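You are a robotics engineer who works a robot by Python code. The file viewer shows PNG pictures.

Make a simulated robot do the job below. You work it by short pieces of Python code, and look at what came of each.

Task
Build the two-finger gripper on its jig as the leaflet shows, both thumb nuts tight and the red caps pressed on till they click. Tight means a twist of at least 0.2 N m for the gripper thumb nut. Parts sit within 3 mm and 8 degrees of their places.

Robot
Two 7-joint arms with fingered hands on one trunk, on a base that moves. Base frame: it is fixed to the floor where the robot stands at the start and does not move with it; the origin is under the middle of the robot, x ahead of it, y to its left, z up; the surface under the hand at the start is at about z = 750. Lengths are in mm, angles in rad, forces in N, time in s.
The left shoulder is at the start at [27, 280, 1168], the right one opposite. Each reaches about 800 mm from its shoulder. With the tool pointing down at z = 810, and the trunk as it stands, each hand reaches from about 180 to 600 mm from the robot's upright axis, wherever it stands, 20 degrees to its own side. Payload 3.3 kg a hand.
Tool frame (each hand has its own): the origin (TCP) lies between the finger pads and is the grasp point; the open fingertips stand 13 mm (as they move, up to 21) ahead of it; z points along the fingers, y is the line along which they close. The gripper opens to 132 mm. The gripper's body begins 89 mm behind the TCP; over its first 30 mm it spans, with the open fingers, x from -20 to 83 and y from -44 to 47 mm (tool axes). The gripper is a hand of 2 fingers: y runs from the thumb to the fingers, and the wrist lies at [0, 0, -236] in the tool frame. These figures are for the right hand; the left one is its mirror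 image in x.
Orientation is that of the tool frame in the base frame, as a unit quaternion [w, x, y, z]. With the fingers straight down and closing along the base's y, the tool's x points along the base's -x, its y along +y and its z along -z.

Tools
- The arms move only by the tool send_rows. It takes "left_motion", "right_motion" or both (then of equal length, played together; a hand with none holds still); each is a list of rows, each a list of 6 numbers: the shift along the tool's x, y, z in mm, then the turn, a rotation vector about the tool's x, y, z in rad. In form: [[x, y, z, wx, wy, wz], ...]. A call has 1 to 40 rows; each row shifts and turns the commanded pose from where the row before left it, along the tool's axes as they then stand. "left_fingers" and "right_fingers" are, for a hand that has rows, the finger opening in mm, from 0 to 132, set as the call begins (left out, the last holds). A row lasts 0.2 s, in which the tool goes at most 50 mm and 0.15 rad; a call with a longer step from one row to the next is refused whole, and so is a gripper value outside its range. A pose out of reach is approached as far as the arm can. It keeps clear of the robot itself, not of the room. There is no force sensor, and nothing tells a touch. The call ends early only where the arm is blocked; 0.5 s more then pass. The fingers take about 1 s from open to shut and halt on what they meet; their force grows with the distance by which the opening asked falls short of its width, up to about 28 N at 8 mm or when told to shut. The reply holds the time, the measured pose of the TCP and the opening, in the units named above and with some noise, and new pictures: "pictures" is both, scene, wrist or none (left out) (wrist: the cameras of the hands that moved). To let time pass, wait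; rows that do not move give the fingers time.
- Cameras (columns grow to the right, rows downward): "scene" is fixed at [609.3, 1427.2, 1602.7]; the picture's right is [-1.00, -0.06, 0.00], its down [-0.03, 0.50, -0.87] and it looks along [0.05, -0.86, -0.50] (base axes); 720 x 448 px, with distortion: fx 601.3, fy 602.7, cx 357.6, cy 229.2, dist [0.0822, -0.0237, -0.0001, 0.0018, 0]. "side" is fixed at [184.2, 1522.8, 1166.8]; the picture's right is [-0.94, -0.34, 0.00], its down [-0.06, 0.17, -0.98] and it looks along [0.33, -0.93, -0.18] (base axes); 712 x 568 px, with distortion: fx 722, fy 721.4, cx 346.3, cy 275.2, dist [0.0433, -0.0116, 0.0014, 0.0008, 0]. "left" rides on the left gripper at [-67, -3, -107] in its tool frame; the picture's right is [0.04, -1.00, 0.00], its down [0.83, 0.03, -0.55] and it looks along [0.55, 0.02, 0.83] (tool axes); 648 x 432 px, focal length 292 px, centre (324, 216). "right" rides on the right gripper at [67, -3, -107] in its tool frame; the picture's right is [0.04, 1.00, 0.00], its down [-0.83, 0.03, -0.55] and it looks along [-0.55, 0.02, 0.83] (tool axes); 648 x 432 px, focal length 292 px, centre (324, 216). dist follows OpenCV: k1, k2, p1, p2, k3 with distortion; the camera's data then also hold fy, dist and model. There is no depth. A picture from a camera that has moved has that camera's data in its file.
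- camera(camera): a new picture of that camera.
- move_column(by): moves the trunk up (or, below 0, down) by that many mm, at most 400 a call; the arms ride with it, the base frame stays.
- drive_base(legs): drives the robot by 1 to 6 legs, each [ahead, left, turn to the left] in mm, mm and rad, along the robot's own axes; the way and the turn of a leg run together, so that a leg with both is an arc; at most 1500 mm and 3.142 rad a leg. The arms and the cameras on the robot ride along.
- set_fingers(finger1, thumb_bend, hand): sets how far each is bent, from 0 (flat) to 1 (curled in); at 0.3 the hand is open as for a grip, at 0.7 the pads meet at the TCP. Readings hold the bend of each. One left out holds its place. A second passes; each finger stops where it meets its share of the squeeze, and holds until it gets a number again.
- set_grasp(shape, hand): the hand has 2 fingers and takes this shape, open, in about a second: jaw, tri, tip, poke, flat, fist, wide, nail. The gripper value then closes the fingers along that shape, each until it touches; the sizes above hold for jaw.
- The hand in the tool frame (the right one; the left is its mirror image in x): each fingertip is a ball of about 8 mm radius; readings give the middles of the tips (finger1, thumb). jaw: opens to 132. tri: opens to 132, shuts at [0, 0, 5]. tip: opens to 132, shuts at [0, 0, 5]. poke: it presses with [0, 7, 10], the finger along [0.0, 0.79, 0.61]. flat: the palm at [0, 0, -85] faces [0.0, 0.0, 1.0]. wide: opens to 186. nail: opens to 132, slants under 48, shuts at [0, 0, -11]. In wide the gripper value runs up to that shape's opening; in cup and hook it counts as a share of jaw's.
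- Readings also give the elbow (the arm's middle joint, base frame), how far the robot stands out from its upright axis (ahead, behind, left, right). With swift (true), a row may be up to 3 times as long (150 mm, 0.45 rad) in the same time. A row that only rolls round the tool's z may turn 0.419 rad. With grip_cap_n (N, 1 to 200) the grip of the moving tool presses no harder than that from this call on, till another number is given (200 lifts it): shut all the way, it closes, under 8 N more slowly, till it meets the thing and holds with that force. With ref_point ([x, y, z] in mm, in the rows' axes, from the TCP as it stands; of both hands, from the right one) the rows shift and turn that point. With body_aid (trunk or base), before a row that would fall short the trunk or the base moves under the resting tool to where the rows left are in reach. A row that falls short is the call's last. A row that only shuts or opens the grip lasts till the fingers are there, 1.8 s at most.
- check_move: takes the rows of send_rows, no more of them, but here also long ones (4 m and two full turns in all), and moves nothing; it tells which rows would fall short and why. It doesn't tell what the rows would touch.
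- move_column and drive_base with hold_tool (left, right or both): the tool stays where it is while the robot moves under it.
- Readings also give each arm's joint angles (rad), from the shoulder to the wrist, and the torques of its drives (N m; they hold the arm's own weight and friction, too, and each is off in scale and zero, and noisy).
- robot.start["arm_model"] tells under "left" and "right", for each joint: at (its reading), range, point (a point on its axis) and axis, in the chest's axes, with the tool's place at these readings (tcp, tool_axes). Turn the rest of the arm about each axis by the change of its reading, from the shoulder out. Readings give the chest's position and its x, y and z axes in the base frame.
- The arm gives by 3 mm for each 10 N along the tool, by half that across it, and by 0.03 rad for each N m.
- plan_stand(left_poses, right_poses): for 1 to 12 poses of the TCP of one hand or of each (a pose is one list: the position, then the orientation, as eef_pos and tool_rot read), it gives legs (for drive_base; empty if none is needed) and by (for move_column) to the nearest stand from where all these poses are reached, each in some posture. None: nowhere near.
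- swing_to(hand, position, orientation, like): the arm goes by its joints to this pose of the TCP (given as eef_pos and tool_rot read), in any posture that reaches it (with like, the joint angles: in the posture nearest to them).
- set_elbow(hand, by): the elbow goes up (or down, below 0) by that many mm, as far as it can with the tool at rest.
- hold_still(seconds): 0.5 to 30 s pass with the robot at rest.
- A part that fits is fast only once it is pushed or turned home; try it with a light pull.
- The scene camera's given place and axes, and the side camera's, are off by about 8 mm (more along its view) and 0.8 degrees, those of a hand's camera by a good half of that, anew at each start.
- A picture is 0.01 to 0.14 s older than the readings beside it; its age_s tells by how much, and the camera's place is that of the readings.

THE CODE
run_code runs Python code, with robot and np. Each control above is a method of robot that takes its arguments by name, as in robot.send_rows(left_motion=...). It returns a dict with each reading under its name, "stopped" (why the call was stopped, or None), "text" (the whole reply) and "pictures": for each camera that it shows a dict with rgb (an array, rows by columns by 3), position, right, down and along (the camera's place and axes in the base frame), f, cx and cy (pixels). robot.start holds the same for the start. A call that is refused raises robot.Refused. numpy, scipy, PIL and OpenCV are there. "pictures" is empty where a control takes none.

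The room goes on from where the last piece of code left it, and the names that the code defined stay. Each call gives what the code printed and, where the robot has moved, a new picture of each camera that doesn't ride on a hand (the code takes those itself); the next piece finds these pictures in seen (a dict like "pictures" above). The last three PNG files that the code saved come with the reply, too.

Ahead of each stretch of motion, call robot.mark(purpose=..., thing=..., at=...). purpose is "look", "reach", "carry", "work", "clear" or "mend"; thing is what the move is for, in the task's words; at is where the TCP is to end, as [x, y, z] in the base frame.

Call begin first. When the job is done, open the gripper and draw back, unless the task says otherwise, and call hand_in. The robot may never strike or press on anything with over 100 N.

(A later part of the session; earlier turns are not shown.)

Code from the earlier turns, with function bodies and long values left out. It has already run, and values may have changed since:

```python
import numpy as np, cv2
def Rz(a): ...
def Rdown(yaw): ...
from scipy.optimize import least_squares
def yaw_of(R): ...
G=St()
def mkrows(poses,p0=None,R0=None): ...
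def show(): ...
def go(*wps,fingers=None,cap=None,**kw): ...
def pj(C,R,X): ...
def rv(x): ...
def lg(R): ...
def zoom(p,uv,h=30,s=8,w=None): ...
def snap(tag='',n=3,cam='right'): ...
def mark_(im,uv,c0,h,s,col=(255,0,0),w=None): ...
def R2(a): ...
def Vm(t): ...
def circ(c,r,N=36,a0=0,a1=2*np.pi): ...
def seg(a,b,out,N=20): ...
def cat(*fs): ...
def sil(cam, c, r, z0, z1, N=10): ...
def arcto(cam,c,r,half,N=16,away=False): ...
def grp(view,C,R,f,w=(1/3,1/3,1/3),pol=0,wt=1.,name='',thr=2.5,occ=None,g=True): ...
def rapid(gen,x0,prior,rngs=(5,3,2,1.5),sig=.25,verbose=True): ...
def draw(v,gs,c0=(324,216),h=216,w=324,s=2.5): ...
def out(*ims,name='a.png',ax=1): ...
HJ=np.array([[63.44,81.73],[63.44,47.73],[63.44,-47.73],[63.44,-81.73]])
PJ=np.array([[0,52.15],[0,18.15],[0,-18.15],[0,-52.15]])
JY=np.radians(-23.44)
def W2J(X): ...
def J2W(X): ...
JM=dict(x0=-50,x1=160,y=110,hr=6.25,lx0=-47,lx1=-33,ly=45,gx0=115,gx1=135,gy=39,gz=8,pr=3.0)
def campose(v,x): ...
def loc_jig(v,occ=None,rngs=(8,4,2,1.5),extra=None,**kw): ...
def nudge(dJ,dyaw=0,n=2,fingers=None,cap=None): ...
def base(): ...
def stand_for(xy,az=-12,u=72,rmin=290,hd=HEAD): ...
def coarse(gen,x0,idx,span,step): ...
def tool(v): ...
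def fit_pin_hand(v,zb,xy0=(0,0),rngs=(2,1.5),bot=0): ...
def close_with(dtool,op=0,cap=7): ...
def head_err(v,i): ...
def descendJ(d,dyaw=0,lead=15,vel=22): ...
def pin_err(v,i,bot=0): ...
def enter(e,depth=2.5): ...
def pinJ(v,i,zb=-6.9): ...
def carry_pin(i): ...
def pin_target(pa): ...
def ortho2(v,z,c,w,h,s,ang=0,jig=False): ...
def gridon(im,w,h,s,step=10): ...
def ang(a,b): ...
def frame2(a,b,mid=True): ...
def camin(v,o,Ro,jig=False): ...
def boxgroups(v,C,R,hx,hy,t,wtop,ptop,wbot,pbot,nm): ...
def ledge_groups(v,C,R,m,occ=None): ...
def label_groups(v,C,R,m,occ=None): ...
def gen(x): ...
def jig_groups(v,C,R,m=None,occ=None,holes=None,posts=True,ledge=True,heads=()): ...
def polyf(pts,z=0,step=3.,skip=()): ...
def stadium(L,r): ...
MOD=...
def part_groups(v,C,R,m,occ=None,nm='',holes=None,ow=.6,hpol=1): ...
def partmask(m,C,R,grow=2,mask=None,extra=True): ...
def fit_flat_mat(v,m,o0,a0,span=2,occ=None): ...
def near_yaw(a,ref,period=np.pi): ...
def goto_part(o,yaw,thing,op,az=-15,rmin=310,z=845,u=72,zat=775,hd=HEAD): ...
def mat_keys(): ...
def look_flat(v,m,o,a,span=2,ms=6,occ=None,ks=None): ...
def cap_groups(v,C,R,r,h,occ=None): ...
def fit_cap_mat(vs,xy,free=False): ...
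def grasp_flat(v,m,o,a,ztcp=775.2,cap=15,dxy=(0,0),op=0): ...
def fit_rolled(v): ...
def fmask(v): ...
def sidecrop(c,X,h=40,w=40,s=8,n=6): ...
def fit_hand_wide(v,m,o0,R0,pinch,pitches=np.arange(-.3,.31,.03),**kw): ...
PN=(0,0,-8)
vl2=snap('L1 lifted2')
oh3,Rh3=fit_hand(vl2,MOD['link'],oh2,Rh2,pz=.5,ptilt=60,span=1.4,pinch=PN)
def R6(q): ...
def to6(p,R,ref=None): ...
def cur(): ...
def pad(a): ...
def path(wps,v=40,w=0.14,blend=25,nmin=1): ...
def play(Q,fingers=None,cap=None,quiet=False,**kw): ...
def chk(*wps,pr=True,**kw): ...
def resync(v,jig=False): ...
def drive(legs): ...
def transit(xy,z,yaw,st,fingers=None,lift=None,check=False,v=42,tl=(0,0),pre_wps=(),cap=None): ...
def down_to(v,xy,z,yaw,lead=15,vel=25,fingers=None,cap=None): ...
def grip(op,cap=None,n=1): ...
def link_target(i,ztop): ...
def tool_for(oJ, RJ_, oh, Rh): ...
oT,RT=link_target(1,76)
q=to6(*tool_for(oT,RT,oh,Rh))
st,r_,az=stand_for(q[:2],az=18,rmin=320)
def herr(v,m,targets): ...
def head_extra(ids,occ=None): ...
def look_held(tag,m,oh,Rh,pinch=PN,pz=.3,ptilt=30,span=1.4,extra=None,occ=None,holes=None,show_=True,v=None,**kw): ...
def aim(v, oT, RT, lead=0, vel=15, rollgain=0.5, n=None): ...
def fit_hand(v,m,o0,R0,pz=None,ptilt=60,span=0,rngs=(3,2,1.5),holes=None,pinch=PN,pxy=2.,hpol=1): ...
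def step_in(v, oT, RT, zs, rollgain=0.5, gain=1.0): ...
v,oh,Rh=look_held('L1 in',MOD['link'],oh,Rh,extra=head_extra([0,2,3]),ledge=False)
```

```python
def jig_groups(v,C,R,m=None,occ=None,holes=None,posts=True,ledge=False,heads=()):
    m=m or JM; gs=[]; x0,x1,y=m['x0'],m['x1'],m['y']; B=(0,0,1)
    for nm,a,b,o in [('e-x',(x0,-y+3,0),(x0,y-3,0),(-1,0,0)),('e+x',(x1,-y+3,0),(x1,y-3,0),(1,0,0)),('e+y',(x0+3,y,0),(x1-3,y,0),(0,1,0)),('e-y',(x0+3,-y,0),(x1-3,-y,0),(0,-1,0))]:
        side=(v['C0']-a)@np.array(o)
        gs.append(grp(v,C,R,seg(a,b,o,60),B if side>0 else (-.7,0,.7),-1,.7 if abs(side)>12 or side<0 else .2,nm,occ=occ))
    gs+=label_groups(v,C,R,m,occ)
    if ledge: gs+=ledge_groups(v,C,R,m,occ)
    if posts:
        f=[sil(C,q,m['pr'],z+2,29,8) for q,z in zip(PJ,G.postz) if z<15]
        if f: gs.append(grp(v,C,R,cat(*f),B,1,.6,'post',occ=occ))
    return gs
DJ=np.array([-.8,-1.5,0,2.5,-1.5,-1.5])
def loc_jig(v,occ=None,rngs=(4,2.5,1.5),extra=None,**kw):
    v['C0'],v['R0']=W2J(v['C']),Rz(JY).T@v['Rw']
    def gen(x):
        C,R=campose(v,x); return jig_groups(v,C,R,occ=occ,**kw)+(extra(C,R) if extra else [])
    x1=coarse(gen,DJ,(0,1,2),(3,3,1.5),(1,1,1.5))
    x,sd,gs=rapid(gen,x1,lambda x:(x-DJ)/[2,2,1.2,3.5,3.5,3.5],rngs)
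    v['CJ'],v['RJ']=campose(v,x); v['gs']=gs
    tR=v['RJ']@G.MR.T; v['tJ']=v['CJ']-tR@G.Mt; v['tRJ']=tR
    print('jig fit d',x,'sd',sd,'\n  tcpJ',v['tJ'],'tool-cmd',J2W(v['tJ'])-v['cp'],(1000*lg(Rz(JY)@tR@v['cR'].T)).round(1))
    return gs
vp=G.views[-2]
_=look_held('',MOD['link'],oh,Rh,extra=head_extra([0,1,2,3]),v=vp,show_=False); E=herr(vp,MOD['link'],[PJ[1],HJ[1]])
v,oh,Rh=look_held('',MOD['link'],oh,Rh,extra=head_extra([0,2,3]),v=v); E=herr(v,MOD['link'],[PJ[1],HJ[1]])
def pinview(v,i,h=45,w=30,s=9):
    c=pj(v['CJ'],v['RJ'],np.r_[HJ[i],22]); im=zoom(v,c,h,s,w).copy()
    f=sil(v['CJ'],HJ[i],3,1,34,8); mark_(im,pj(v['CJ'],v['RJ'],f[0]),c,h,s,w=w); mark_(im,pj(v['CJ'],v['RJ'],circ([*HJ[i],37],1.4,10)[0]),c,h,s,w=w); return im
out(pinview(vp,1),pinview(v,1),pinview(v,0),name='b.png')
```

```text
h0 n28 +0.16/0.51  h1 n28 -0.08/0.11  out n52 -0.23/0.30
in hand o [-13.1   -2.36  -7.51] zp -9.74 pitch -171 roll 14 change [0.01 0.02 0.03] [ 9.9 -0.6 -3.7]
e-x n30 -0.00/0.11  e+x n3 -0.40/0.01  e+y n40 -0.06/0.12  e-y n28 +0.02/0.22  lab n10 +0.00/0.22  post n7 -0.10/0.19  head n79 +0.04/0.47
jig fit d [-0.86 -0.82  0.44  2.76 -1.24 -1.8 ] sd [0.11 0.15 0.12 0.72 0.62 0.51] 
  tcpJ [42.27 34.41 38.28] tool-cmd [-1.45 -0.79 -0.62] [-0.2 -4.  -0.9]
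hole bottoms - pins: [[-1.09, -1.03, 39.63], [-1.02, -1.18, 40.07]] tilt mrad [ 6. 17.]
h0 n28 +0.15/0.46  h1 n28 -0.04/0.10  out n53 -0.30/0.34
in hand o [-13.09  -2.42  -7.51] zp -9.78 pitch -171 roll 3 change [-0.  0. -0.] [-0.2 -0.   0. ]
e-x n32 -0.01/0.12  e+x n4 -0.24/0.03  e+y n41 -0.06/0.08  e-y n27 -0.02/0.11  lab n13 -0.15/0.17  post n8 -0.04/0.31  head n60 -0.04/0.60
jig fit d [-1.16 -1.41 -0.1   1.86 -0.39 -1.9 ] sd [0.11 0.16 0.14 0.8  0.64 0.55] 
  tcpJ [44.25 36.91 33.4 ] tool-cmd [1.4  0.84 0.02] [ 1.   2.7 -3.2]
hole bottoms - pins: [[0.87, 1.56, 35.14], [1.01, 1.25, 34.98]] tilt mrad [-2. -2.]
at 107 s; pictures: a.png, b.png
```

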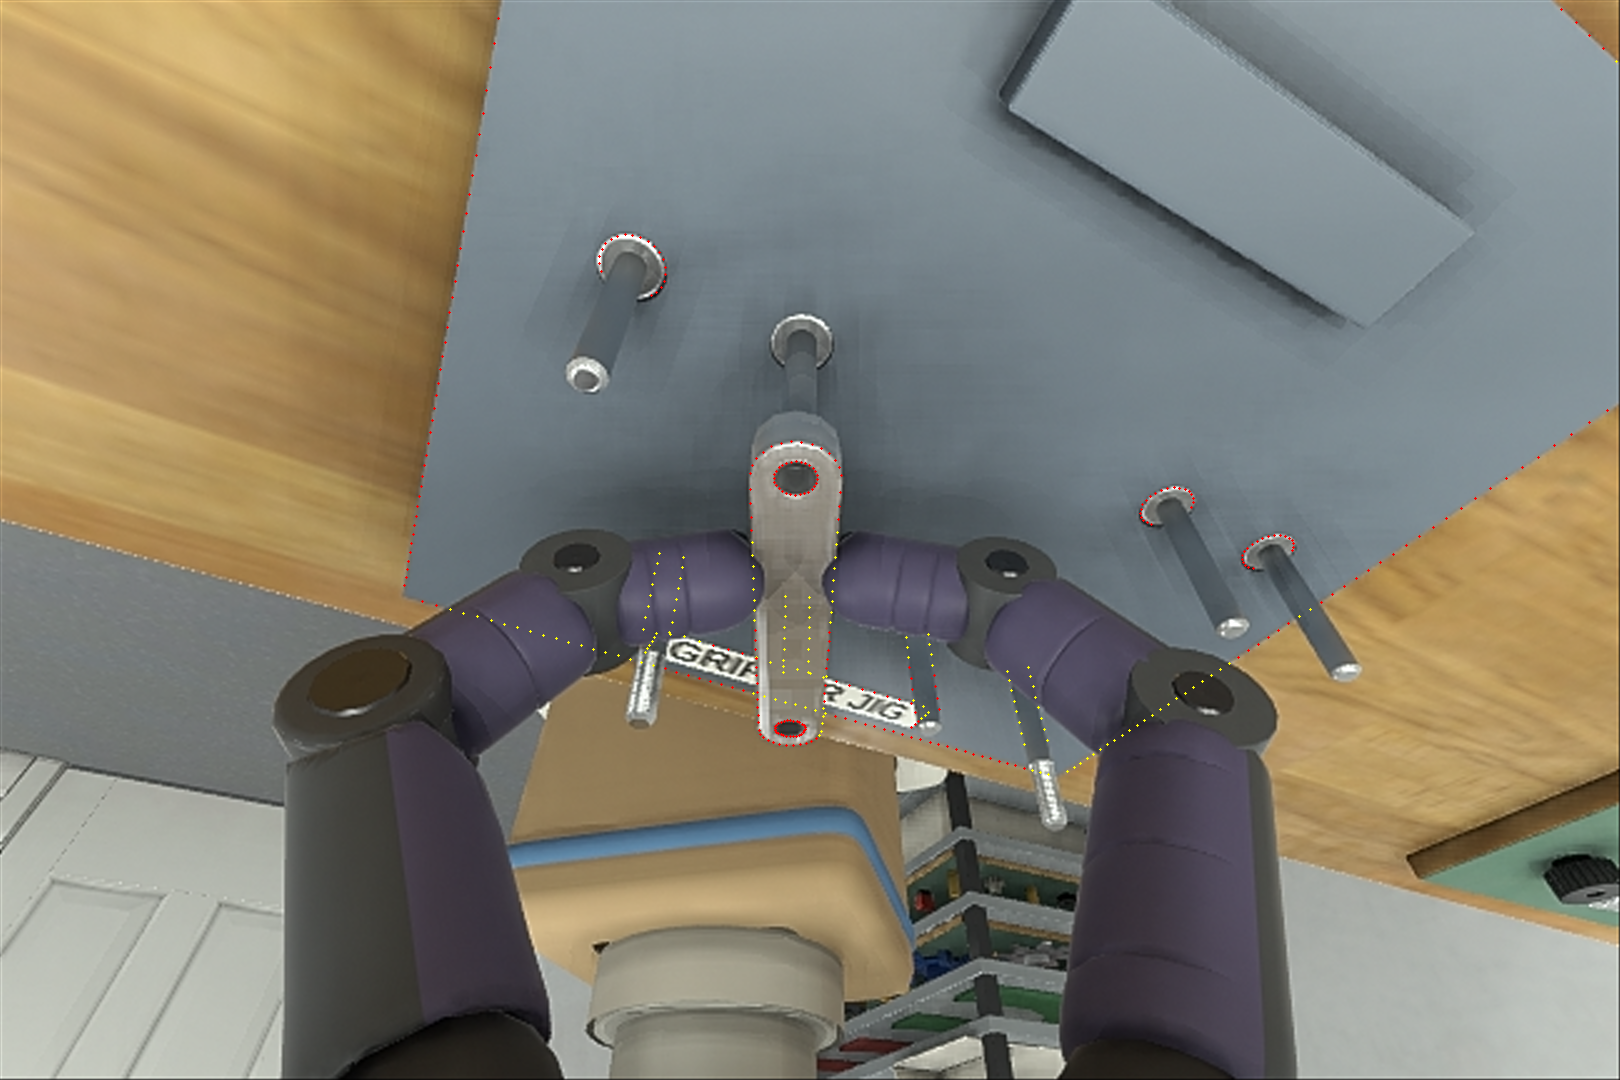

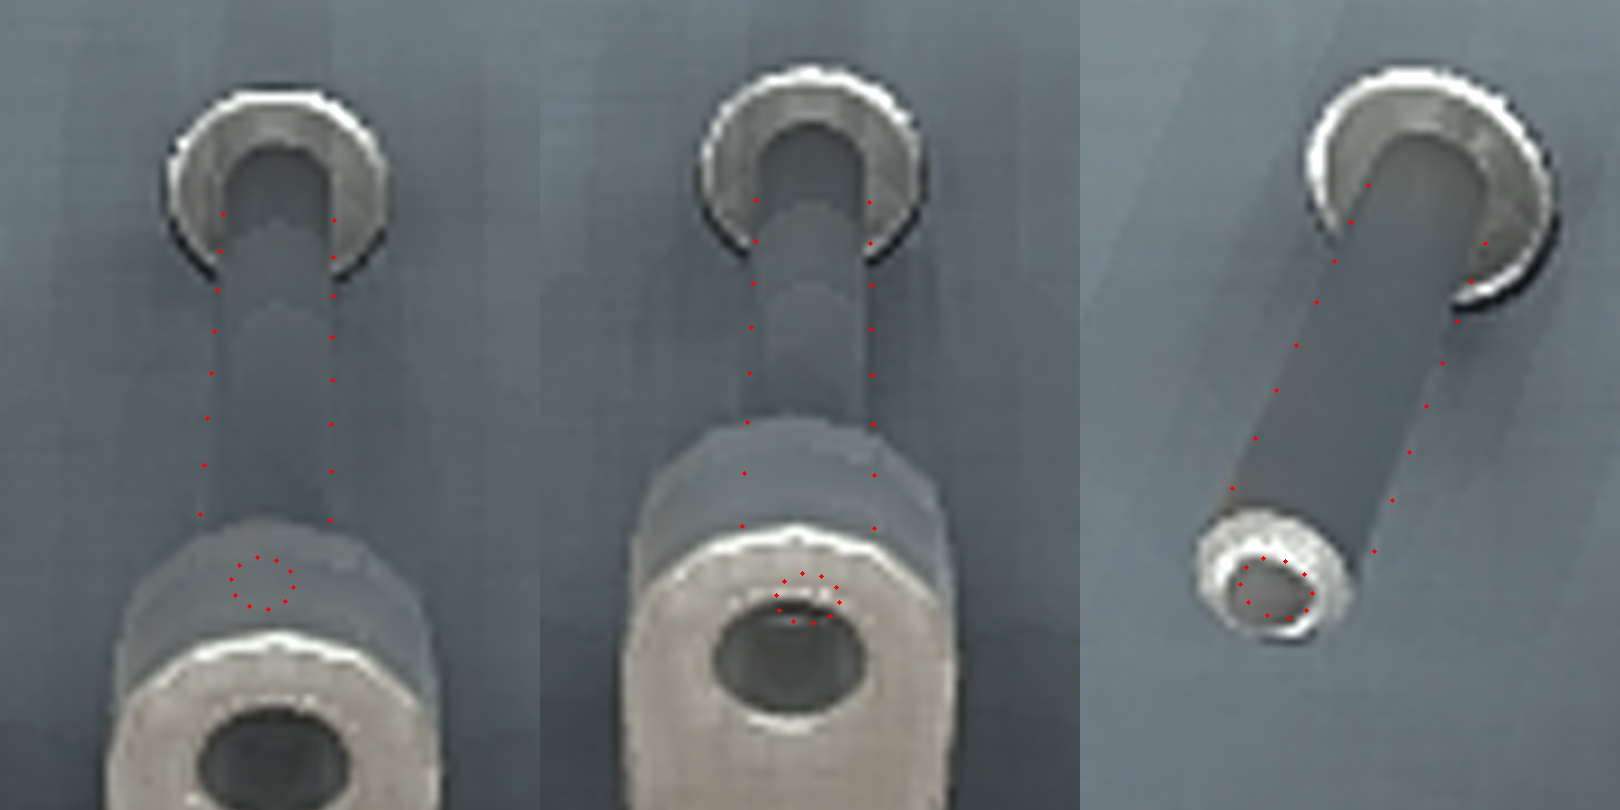

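```python
step_in(v,*link_target(1,0),[42.6,41.3,38.5],gain=.72)
v,oh,Rh=look_held('L1 in2',MOD['link'],oh,Rh,extra=head_extra([0,2,3])); E=herr(v,MOD['link'],[PJ[1],HJ[1]])
```

```text
t 107.9 cmd [609.97 430.33 798.86] yaw 181.2 err [ 0.93  0.57 -0.26] rot(mrad) [-3.  4.  6.] open 7.8 tips [[0.0, 9.8, -10.4], [-0.5, -16.4, -11.7]] 
   q [ 1.66  0.25 -1.92  1.8  -1.2   0.14 -1.32] tq [17.94, -0.66, 4.62, 1.19, 0.2, 0.03, 0.13]
h0 n28 +0.03/0.18  h1 n28 -0.06/0.33  out n54 -0.34/0.45
in hand o [-13.05  -2.55  -7.4 ] zp -9.82 pitch -179 roll -16 change [ 0.03 -0.12 -0.04] [-18.9   8.    1. ]
e-x n34 +0.02/0.14  e+x n1 -0.72/0.00  e+y n40 -0.09/0.12  e-y n26 -0.01/0.15  lab n13 -0.14/0.15  post n11 -0.10/0.49  head n59 -0.04/0.54
jig fit d [-1.37 -1.15  0.55  1.53  0.21  0.68] sd [0.11 0.16 0.13 0.78 0.62 0.56] 
  tcpJ [42.73 35.75 29.19] tool-cmd [-0.84  0.17  0.33] [-1.8  2.9  5.7]
hole bottoms - pins: [[-0.37, -0.06, 30.59], [-0.56, 0.37, 30.89]] tilt mrad [  4. -22.]
at 108 s; pictures: scene, side, a.png
```

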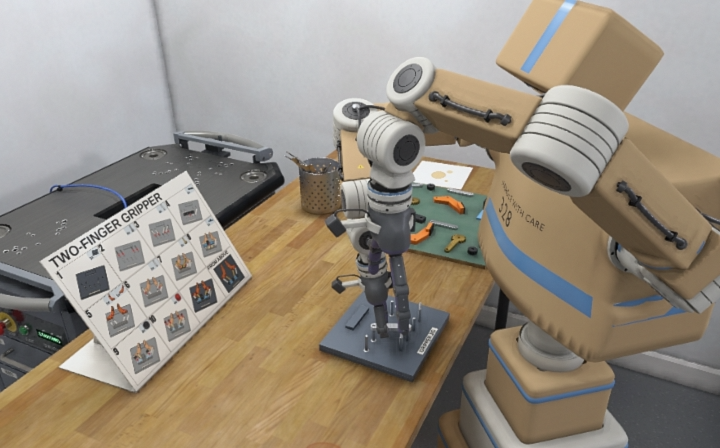

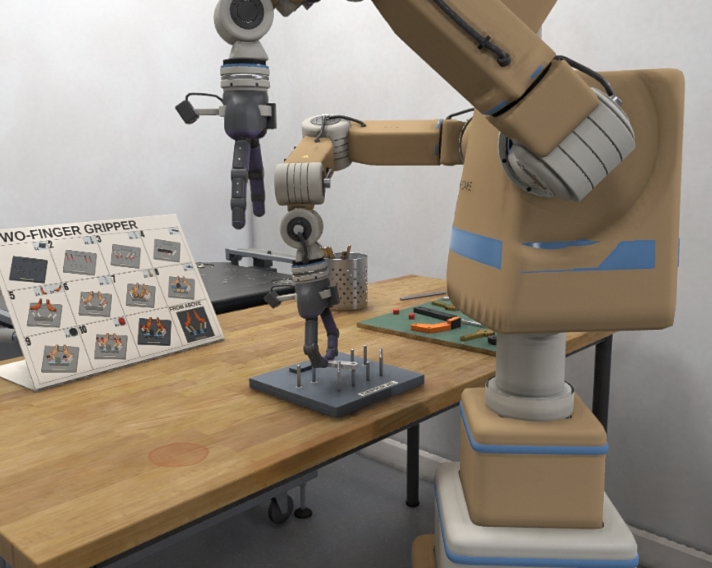

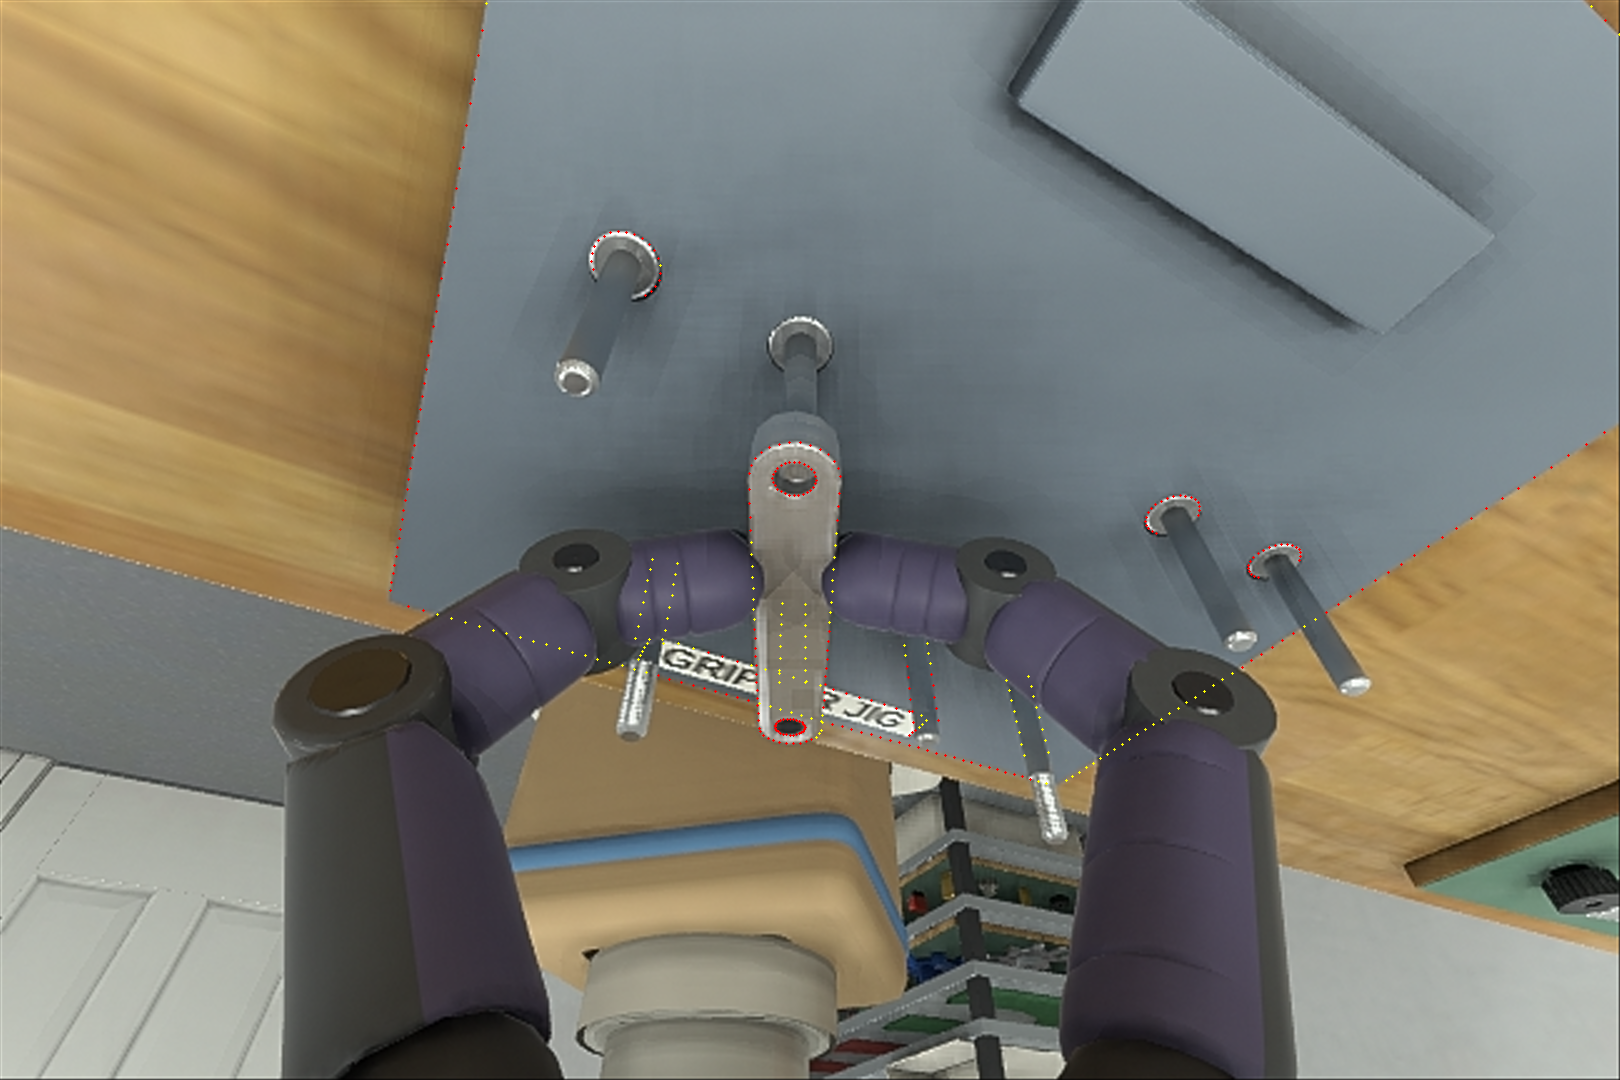

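```python
step_in(v,*link_target(1,0),[36,31,25,19,14,11,9.5],gain=.5,rollgain=0)
v,oh,Rh=look_held('L1 down',MOD['link'],oh,Rh,extra=head_extra([0,2,3]),holes=[]); E=herr(v,MOD['link'],[PJ[1],HJ[1]])
```

```text
t 109.6 cmd [609.3  430.21 769.92] yaw 181.3 err [1.6  0.39 0.78] rot(mrad) [-1. -1.  6.] open 8.9 tips [[-0.8, 9.4, -10.7], [-0.5, -16.4, -11.7]] 
   q [ 1.59  0.23 -1.96  1.74 -1.16  0.1  -1.37] tq [16.19, -0.36, 3.46, -0.43, -0.09, -0.64, 0.03]
out n53 +0.17/0.52
in hand o [-13.31  -2.81  -8.19] zp -10.33 pitch -159 roll -0 change [-0.25 -0.24 -0.48] [ 15.7 -20.6   1.5]
e-x n36 -0.03/0.18  e+y n37 -0.09/0.10  e-y n17 -0.01/0.11  lab n19 -0.16/0.20  post n37 -0.15/0.37  head n60 -0.10/0.60
jig fit d [-0.53 -1.59  0.47  2.31  0.24 -1.64] sd [0.09 0.12 0.11 0.59 0.54 0.54] 
  tcpJ [43.88 35.47  1.28] tool-cmd [ 0.77 -0.43  1.36] [ 1.1 -1.7  3.6]
hole bottoms - pins: [[0.31, 0.02, 4.24], [0.22, 0.19, 3.08]] tilt mrad [-17.  -5.]
at 110 s; pictures: scene, side, a.png
```

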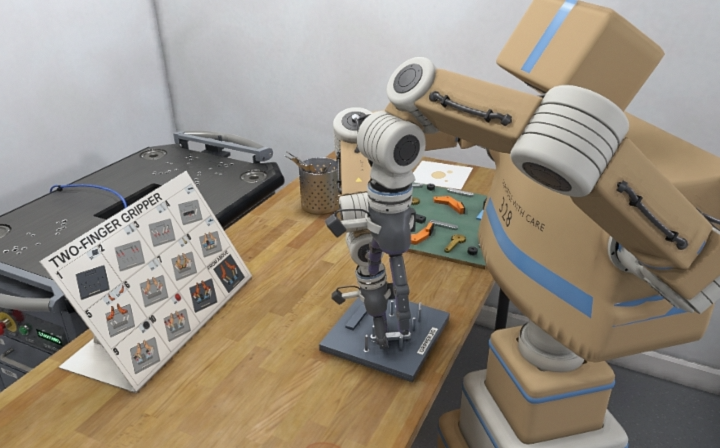

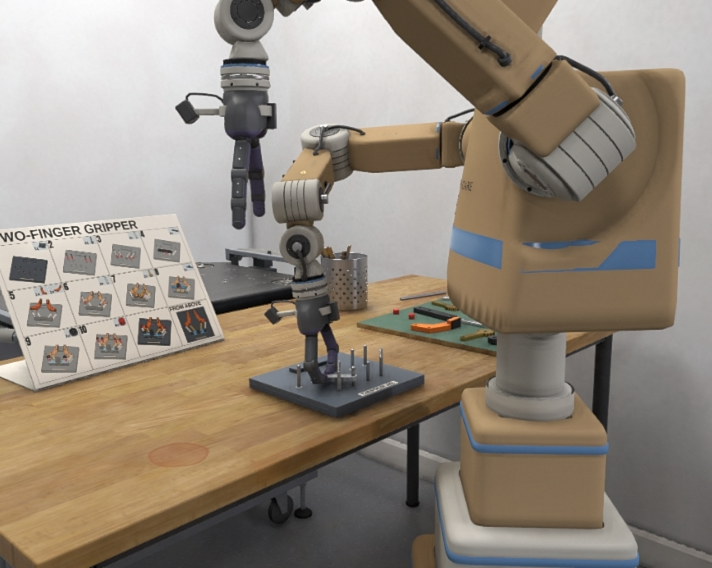

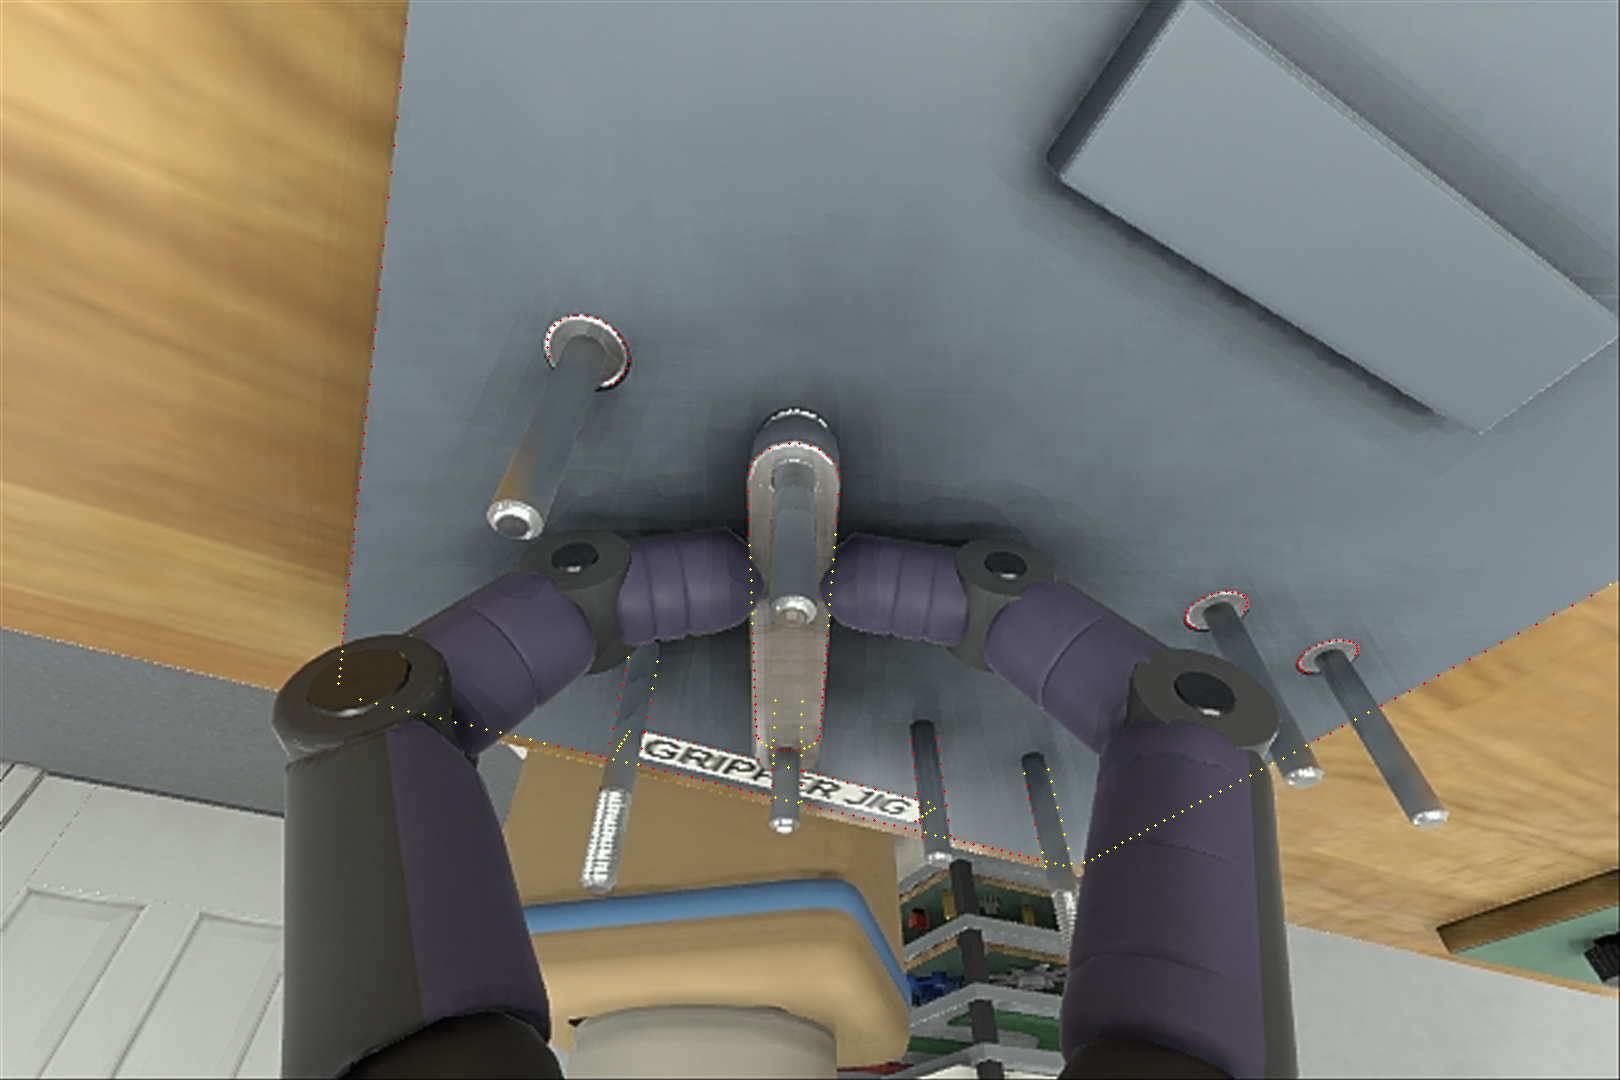

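```python
robot.mark(purpose='clear',thing='link',at=(G.p+[0,0,60]).tolist())
grip(22); vr=snap('L1 released')
def fit_on_jig(v,m,oT,RT,holes=(),occ=None,zr=(-1,22),show_=False,locate=True,extra=None,others=True):
    if locate:
        mask=np.zeros((432,648),np.uint8); C0,R0=W2J(v['C']),Rz(JY).T@v['Rw']
        for mm,po,pR in G.placed+[(m,oT,RT),(m,oT+[0,0,5],RT)]: partmask(mm,pR.T@(C0-po),pR.T@R0,5,mask)
        G.curv=v; G.curocc=mask; loc_jig(v,occ=mask,extra=extra)
    def pose(x): return oT+[x[3],x[4],x[0]],RT@rv([x[2]/100,x[1]/100,x[5]/100])
    def gen(x): return part_groups(v,*camin(v,*pose(x),jig=True),m,occ=occ,holes=holes)
    x0=np.zeros(6); x0[0]=np.mean(zr); x1=coarse(gen,x0,(0,1),((zr[1]-zr[0])/2,10),(.5,1.))
    x,sd,gs=rapid(gen,x1,lambda x:np.r_[(x[:2]-x1[:2])/5,x[2]/2,x[3:5]/.15,x[5]/.3],(2,1.5))
    o,R=pose(x); print('on jig: dz %.2f pitch %.0f roll %.0f mrad; holes dz'%(x[0],x[1]*10,x[2]*10),[round((o+R@[*h,0])[2]-oT[2],2) for h in m['holes']],'sd',sd[:3])
    out(draw(v,gs+v['gs'],s=2.)); return o,R
_=fit_on_jig(vr,MOD['link'],*link_target(1,8),extra=head_extra([0,2,3]))
```

```text
t 110.8 cmd [609.3  430.21 769.92] yaw 181.3 err [ 2.4   0.59 -2.32] rot(mrad) [-2. -1.  4.] open 22.5 tips [[-0.3, 19.6, -11.8], [-0.3, -20.0, -11.7]] 
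   q [ 1.59  0.23 -1.96  1.74 -1.16  0.09 -1.37] tq [17.56, -0.85, 4.76, 0.95, 0.14, 0.14, 0.02]
e-x n38 +0.01/0.16  e+y n35 -0.07/0.10  e-y n14 +0.01/0.05  lab n17 -0.17/0.22  post n42 -0.09/0.16  head n50 +0.24/0.58
jig fit d [-0.61 -1.56  1.36  2.46  0.59 -0.93] sd [0.09 0.12 0.11 0.6  0.54 0.56] 
  tcpJ [44.25 35.72 -0.49] tool-cmd [ 1.21 -0.35 -0.41] [ 0.7 -2.1  2.8]
out n66 +0.18/0.35
on jig: dz 4.07 pitch 38 roll 2 mrad; holes dz [np.float64(5.39), np.float64(2.75)] sd [0.17 0.34 1.59]
at 111 s; pictures: scene, side, a.png
```

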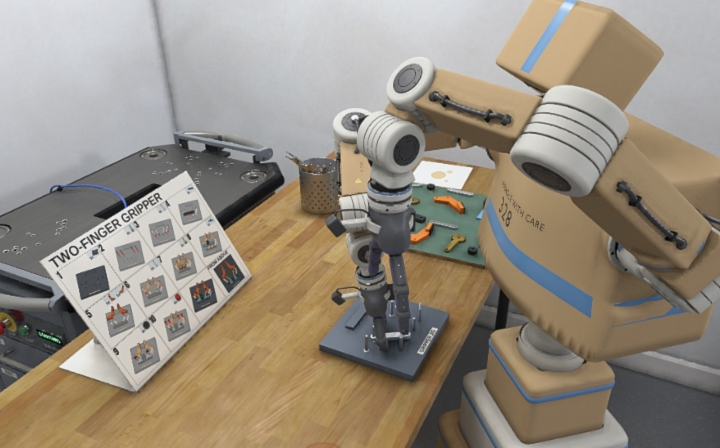

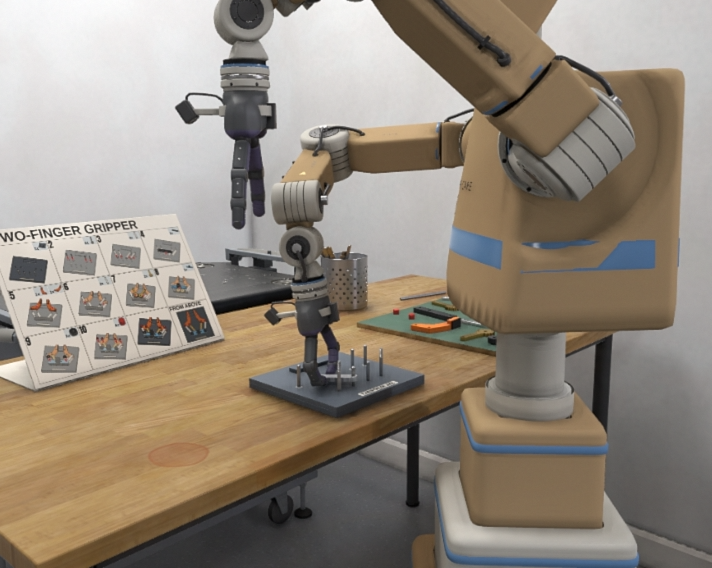

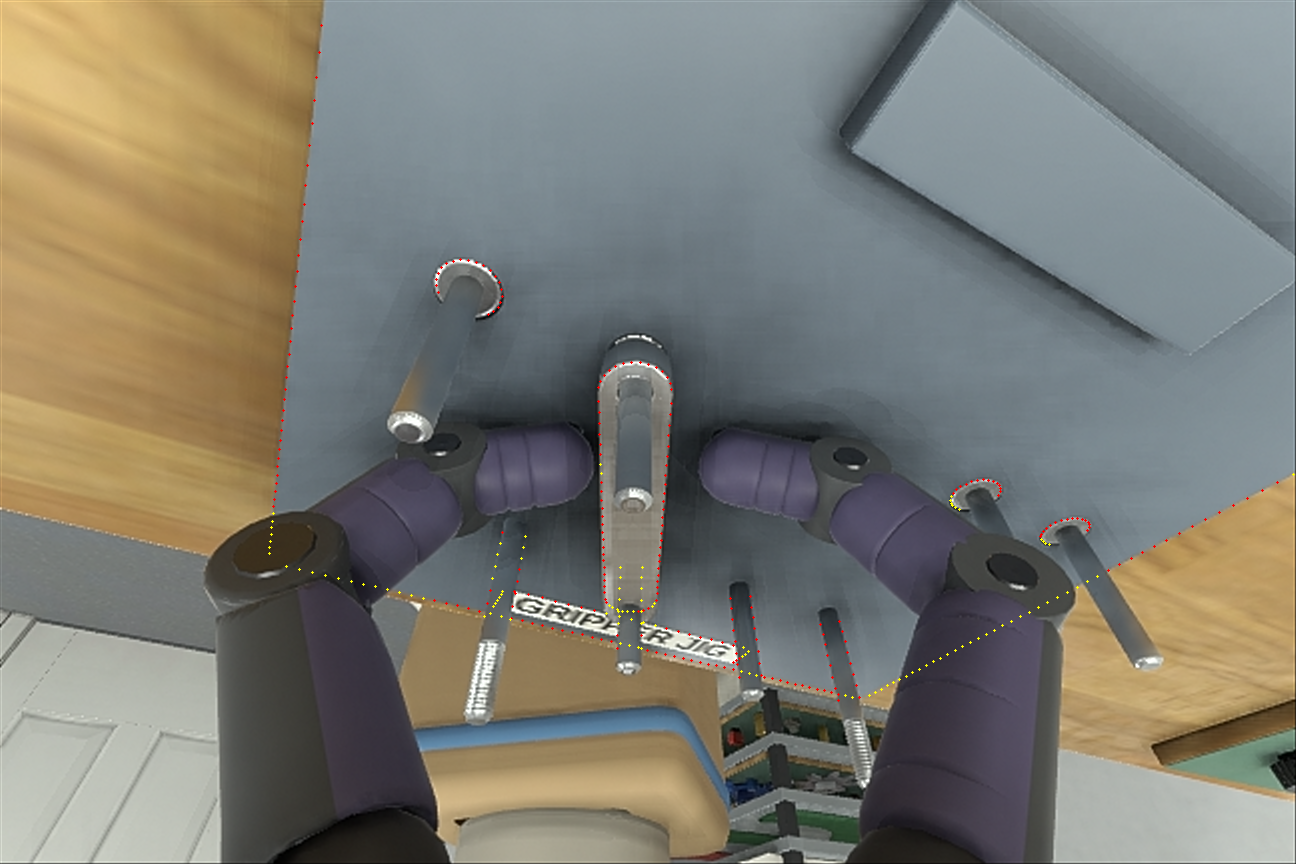

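```python
c=pj(vr['CJ'],vr['RJ'],np.r_[PJ[1],14]); im=zoom(vr,c,30,12,25).copy()
for z in (8,12,16,20): mark_(im,pj(vr['CJ'],vr['RJ'],np.array([np.r_[PJ[1]+7*np.array([np.cos(t),np.sin(t)]),z] for t in np.radians(205+np.array([-50,50]))])),c,30,12,w=25)
out(im,sidecrop('side',J2W([30,30,15]),30,45,12))
```

```text
at 111 s; pictures: a.png
```

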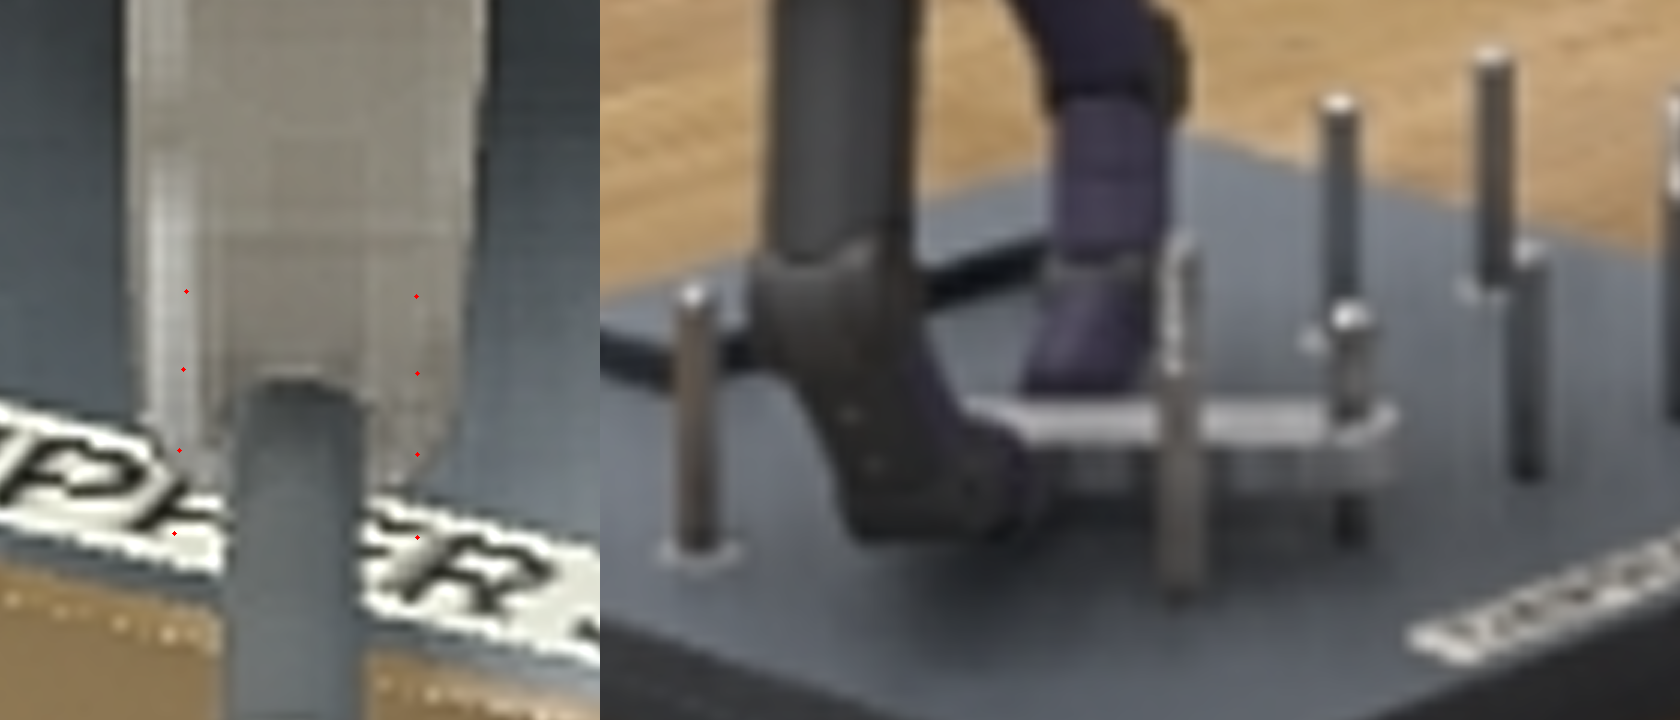

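```python
robot.mark(purpose='mend',thing='link',at=(G.p+[0,0,4]).tolist())
resync(vr,True)
oT,RT=link_target(1,8)
# centre on the link while shutting
d=Rz(JY)@RT@np.array([0,(RT.T@(oT-vr['tJ']))[1]*.7,0]); print(d)
play([cur()+np.r_[d,0,0,0]],quiet=True); grip(0,5); grip(0,5,2)
def turn_about(pJ,rvJ,n=3,dz=0):
    pW=J2W(pJ); Q=[]; p0,R0=G.p.copy(),G.R.copy()
    for k in range(1,n+1):
        D=rv(Rz(JY)@np.array(rvJ)*k/n); Q.append(to6(pW+D@(p0-pW)+[0,0,dz*k/n],D@R0))
    return play(Q)
turn_about(np.r_[PJ[1],13],RT@[0,-.085,0])
v=snap('L1 levelled'); _=fit_on_jig(v,MOD['link'],oT,RT,extra=head_extra([0,2,3]))
out(sidecrop('side',J2W([30,30,15]),30,45,12),name='b.png')
```

```text
[-0.05  1.94  0.  ]
t 112.6 cmd [610.45 431.8  769.51] yaw 181.5 err [-0.15 -0.5  -0.81] rot(mrad) [-2.  1.  1.] open 11.8 tips [[-0.3, 11.7, -12.3], [-0.1, -14.8, -11.7]] 
   q [ 1.59  0.23 -1.96  1.74 -1.16  0.1  -1.37] tq [16.63, -1.43, 4.49, 0.76, 0.11, 0.09, 0.05]
t 113.2 cmd [610.45 431.8  769.51] yaw 181.5 err [-0.15 -0.5  -0.91] rot(mrad) [-2.  1.  1.] open 10.7 tips [[-0.3, 11.7, -12.3], [-0.1, -14.8, -11.7]] 
   q [ 1.59  0.23 -1.96  1.74 -1.16  0.1  -1.37] tq [17.44, -1.32, 4.26, 0.89, 0.12, 0.1, 0.05]
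t 114.4 cmd [611.43 431.83 773.59] yaw 181.4 err [ 0.97  0.47 -0.09] rot(mrad) [2. 4. 1.] open 10.2 tips [[-0.2, 12.4, -10.0], [-0.1, -14.8, -11.7]] 
   q [ 1.61  0.22 -1.95  1.82 -1.18 -0.   -1.28] tq [18.02, -0.73, 4.92, 0.53, 0.06, 0.05, 0.02]
e-x n38 -0.05/0.23  e+y n36 -0.09/0.12  e-y n17 -0.01/0.15  lab n21 -0.19/0.16  post n30 -0.03/0.32  head n60 -0.05/0.54
jig fit d [-1.01 -1.8   0.01  2.9  -1.42 -2.8 ] sd [0.09 0.13 0.11 0.65 0.56 0.55] 
  tcpJ [44.12 37.35  3.61] tool-cmd [-0.39 -0.42  0.02] [ 3.8  0.3 -2.3]
out n55 -0.05/0.29
on jig: dz 7.74 pitch -109 roll -12 mrad; holes dz [np.float64(3.94), np.float64(11.54)] sd [0.17 0.23 1.31]
at 114 s; pictures: scene, side, a.png, b.png
```

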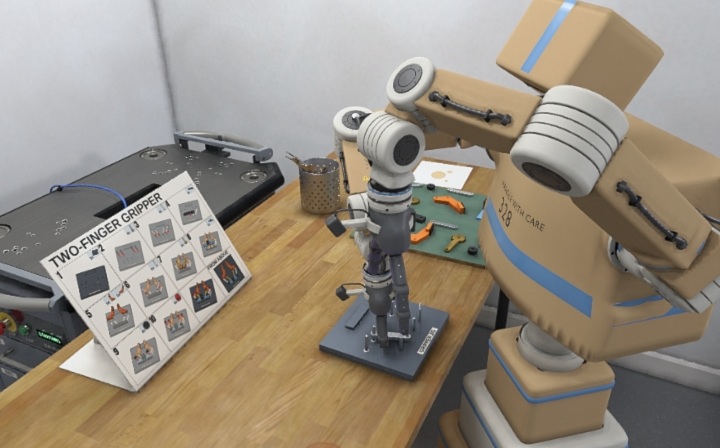

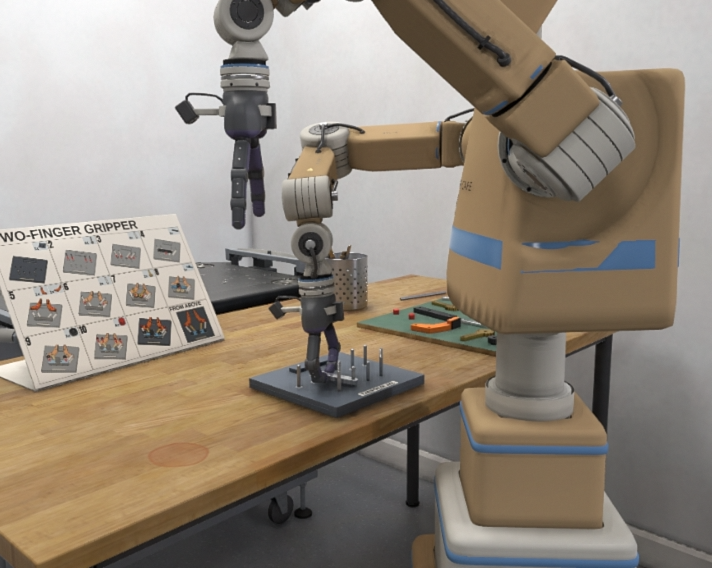

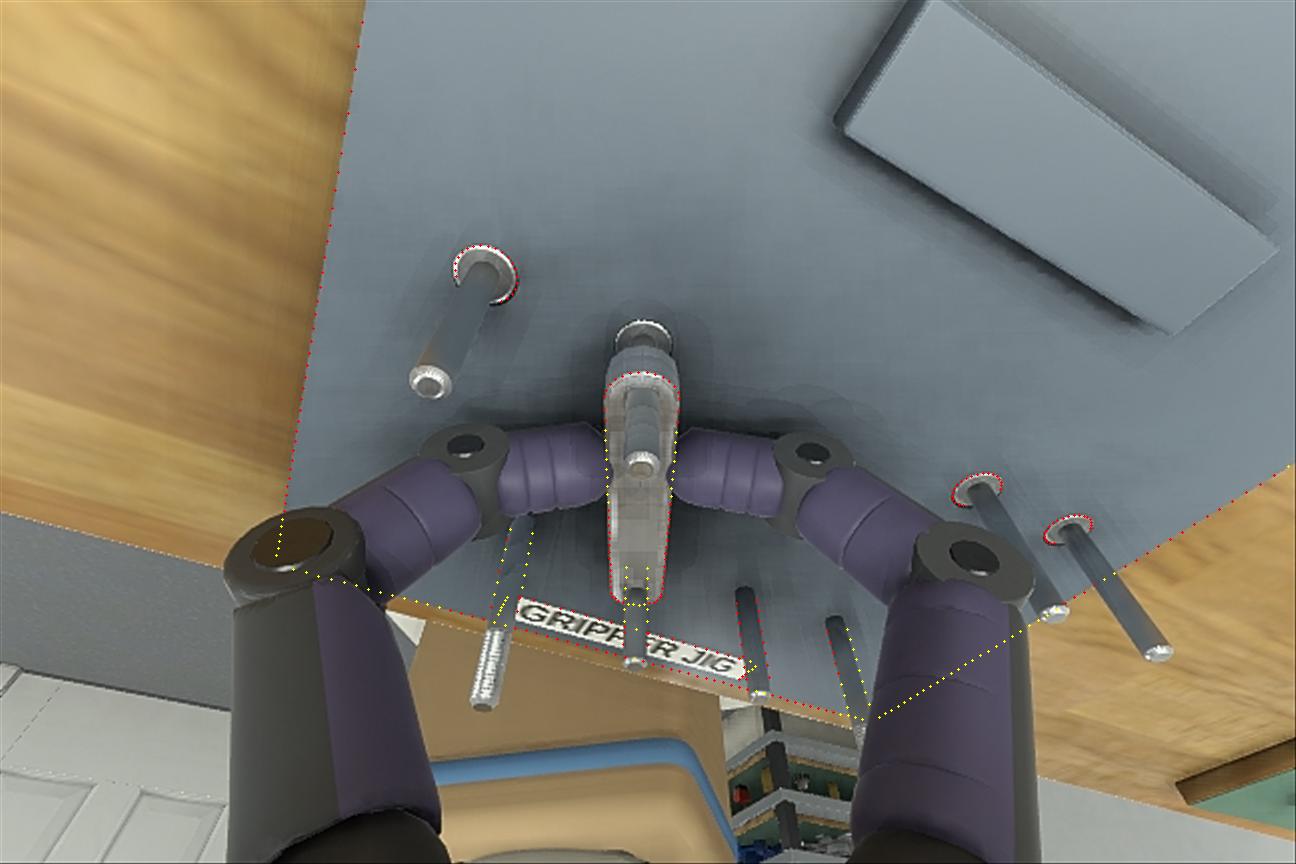

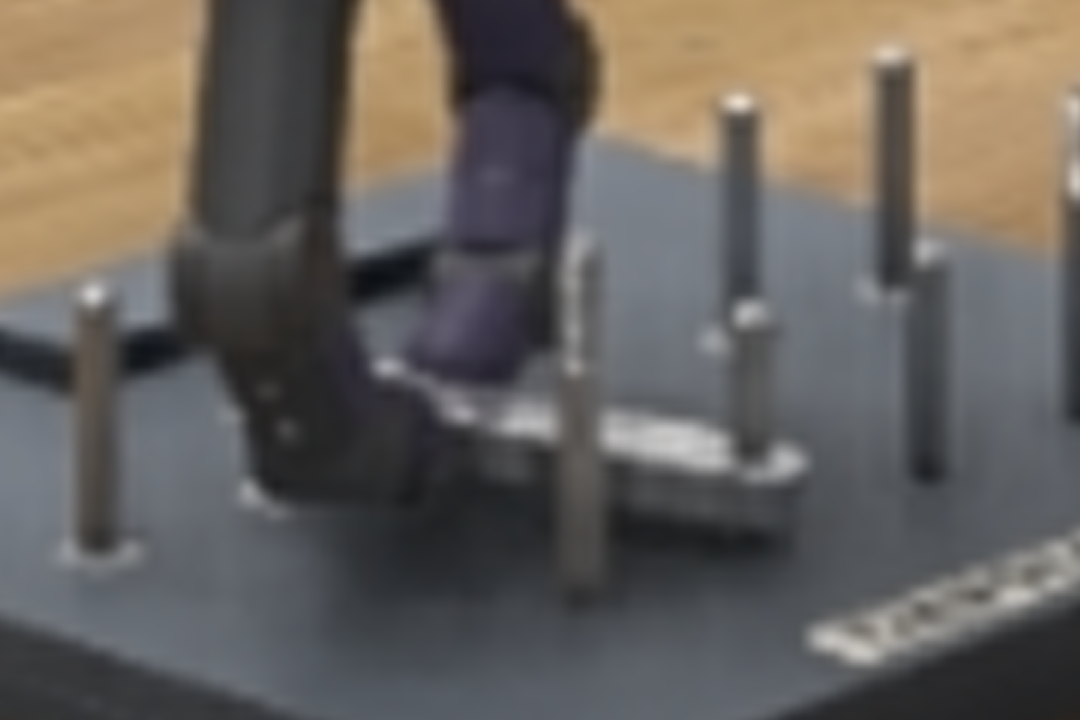

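```python
robot.mark(purpose='carry',thing='link',at=(G.p+[0,0,-6]).tolist())
nudge([0,0,-6.0],n=3)
robot.mark(purpose='clear',thing='link',at=(G.p+[0,0,60]).tolist())
grip(22); vr=snap('L1 released2'); _=fit_on_jig(vr,MOD['link'],oT,RT,extra=head_extra([0,2,3]))
out(sidecrop('side',J2W([30,30,15]),30,45,12),name='b.png')
```

```text
t 115.2 cmd [611.43 431.83 767.59] yaw 181.4 err [-0.13 -0.73  0.91] rot(mrad) [0. 4. 1.] open 10.1 tips [[-0.2, 12.4, -10.0], [-0.1, -14.8, -11.7]] 
   q [ 1.59  0.22 -1.96  1.81 -1.17 -0.01 -1.29] tq [16.38, -1.19, 4.31, 0.55, 0.08, 0.0, 0.01]
t 116.4 cmd [611.43 431.83 767.59] yaw 181.4 err [-0.03 -0.53  1.11] rot(mrad) [2. 4. 1.] open 21.3 tips [[-0.4, 17.7, -11.6], [-0.6, -20.3, -11.7]] 
   q [ 1.6   0.22 -1.96  1.81 -1.17 -0.01 -1.29] tq [16.78, -1.25, 4.82, 1.11, 0.08, -0.01, -0.01]
e-x n40 -0.04/0.19  e+y n33 -0.07/0.10  e-y n13 -0.00/0.13  lab n21 -0.22/0.18  post n39 -0.04/0.26  head n52 +0.05/0.64
jig fit d [ 0.14 -1.36 -0.3   2.45  0.13 -3.11] sd [0.09 0.12 0.11 0.61 0.53 0.56] 
  tcpJ [44.55 36.88 -1.59] tool-cmd [-0.18 -1.02  0.81] [ 3.7  1.8 -2. ]
out n72 +0.01/0.31
on jig: dz 0.21 pitch -7 roll -2 mrad; holes dz [np.float64(-0.05), np.float64(0.47)] sd [0.17 0.26 1.48]
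at 116 s; pictures: scene, side, a.png, b.png
```

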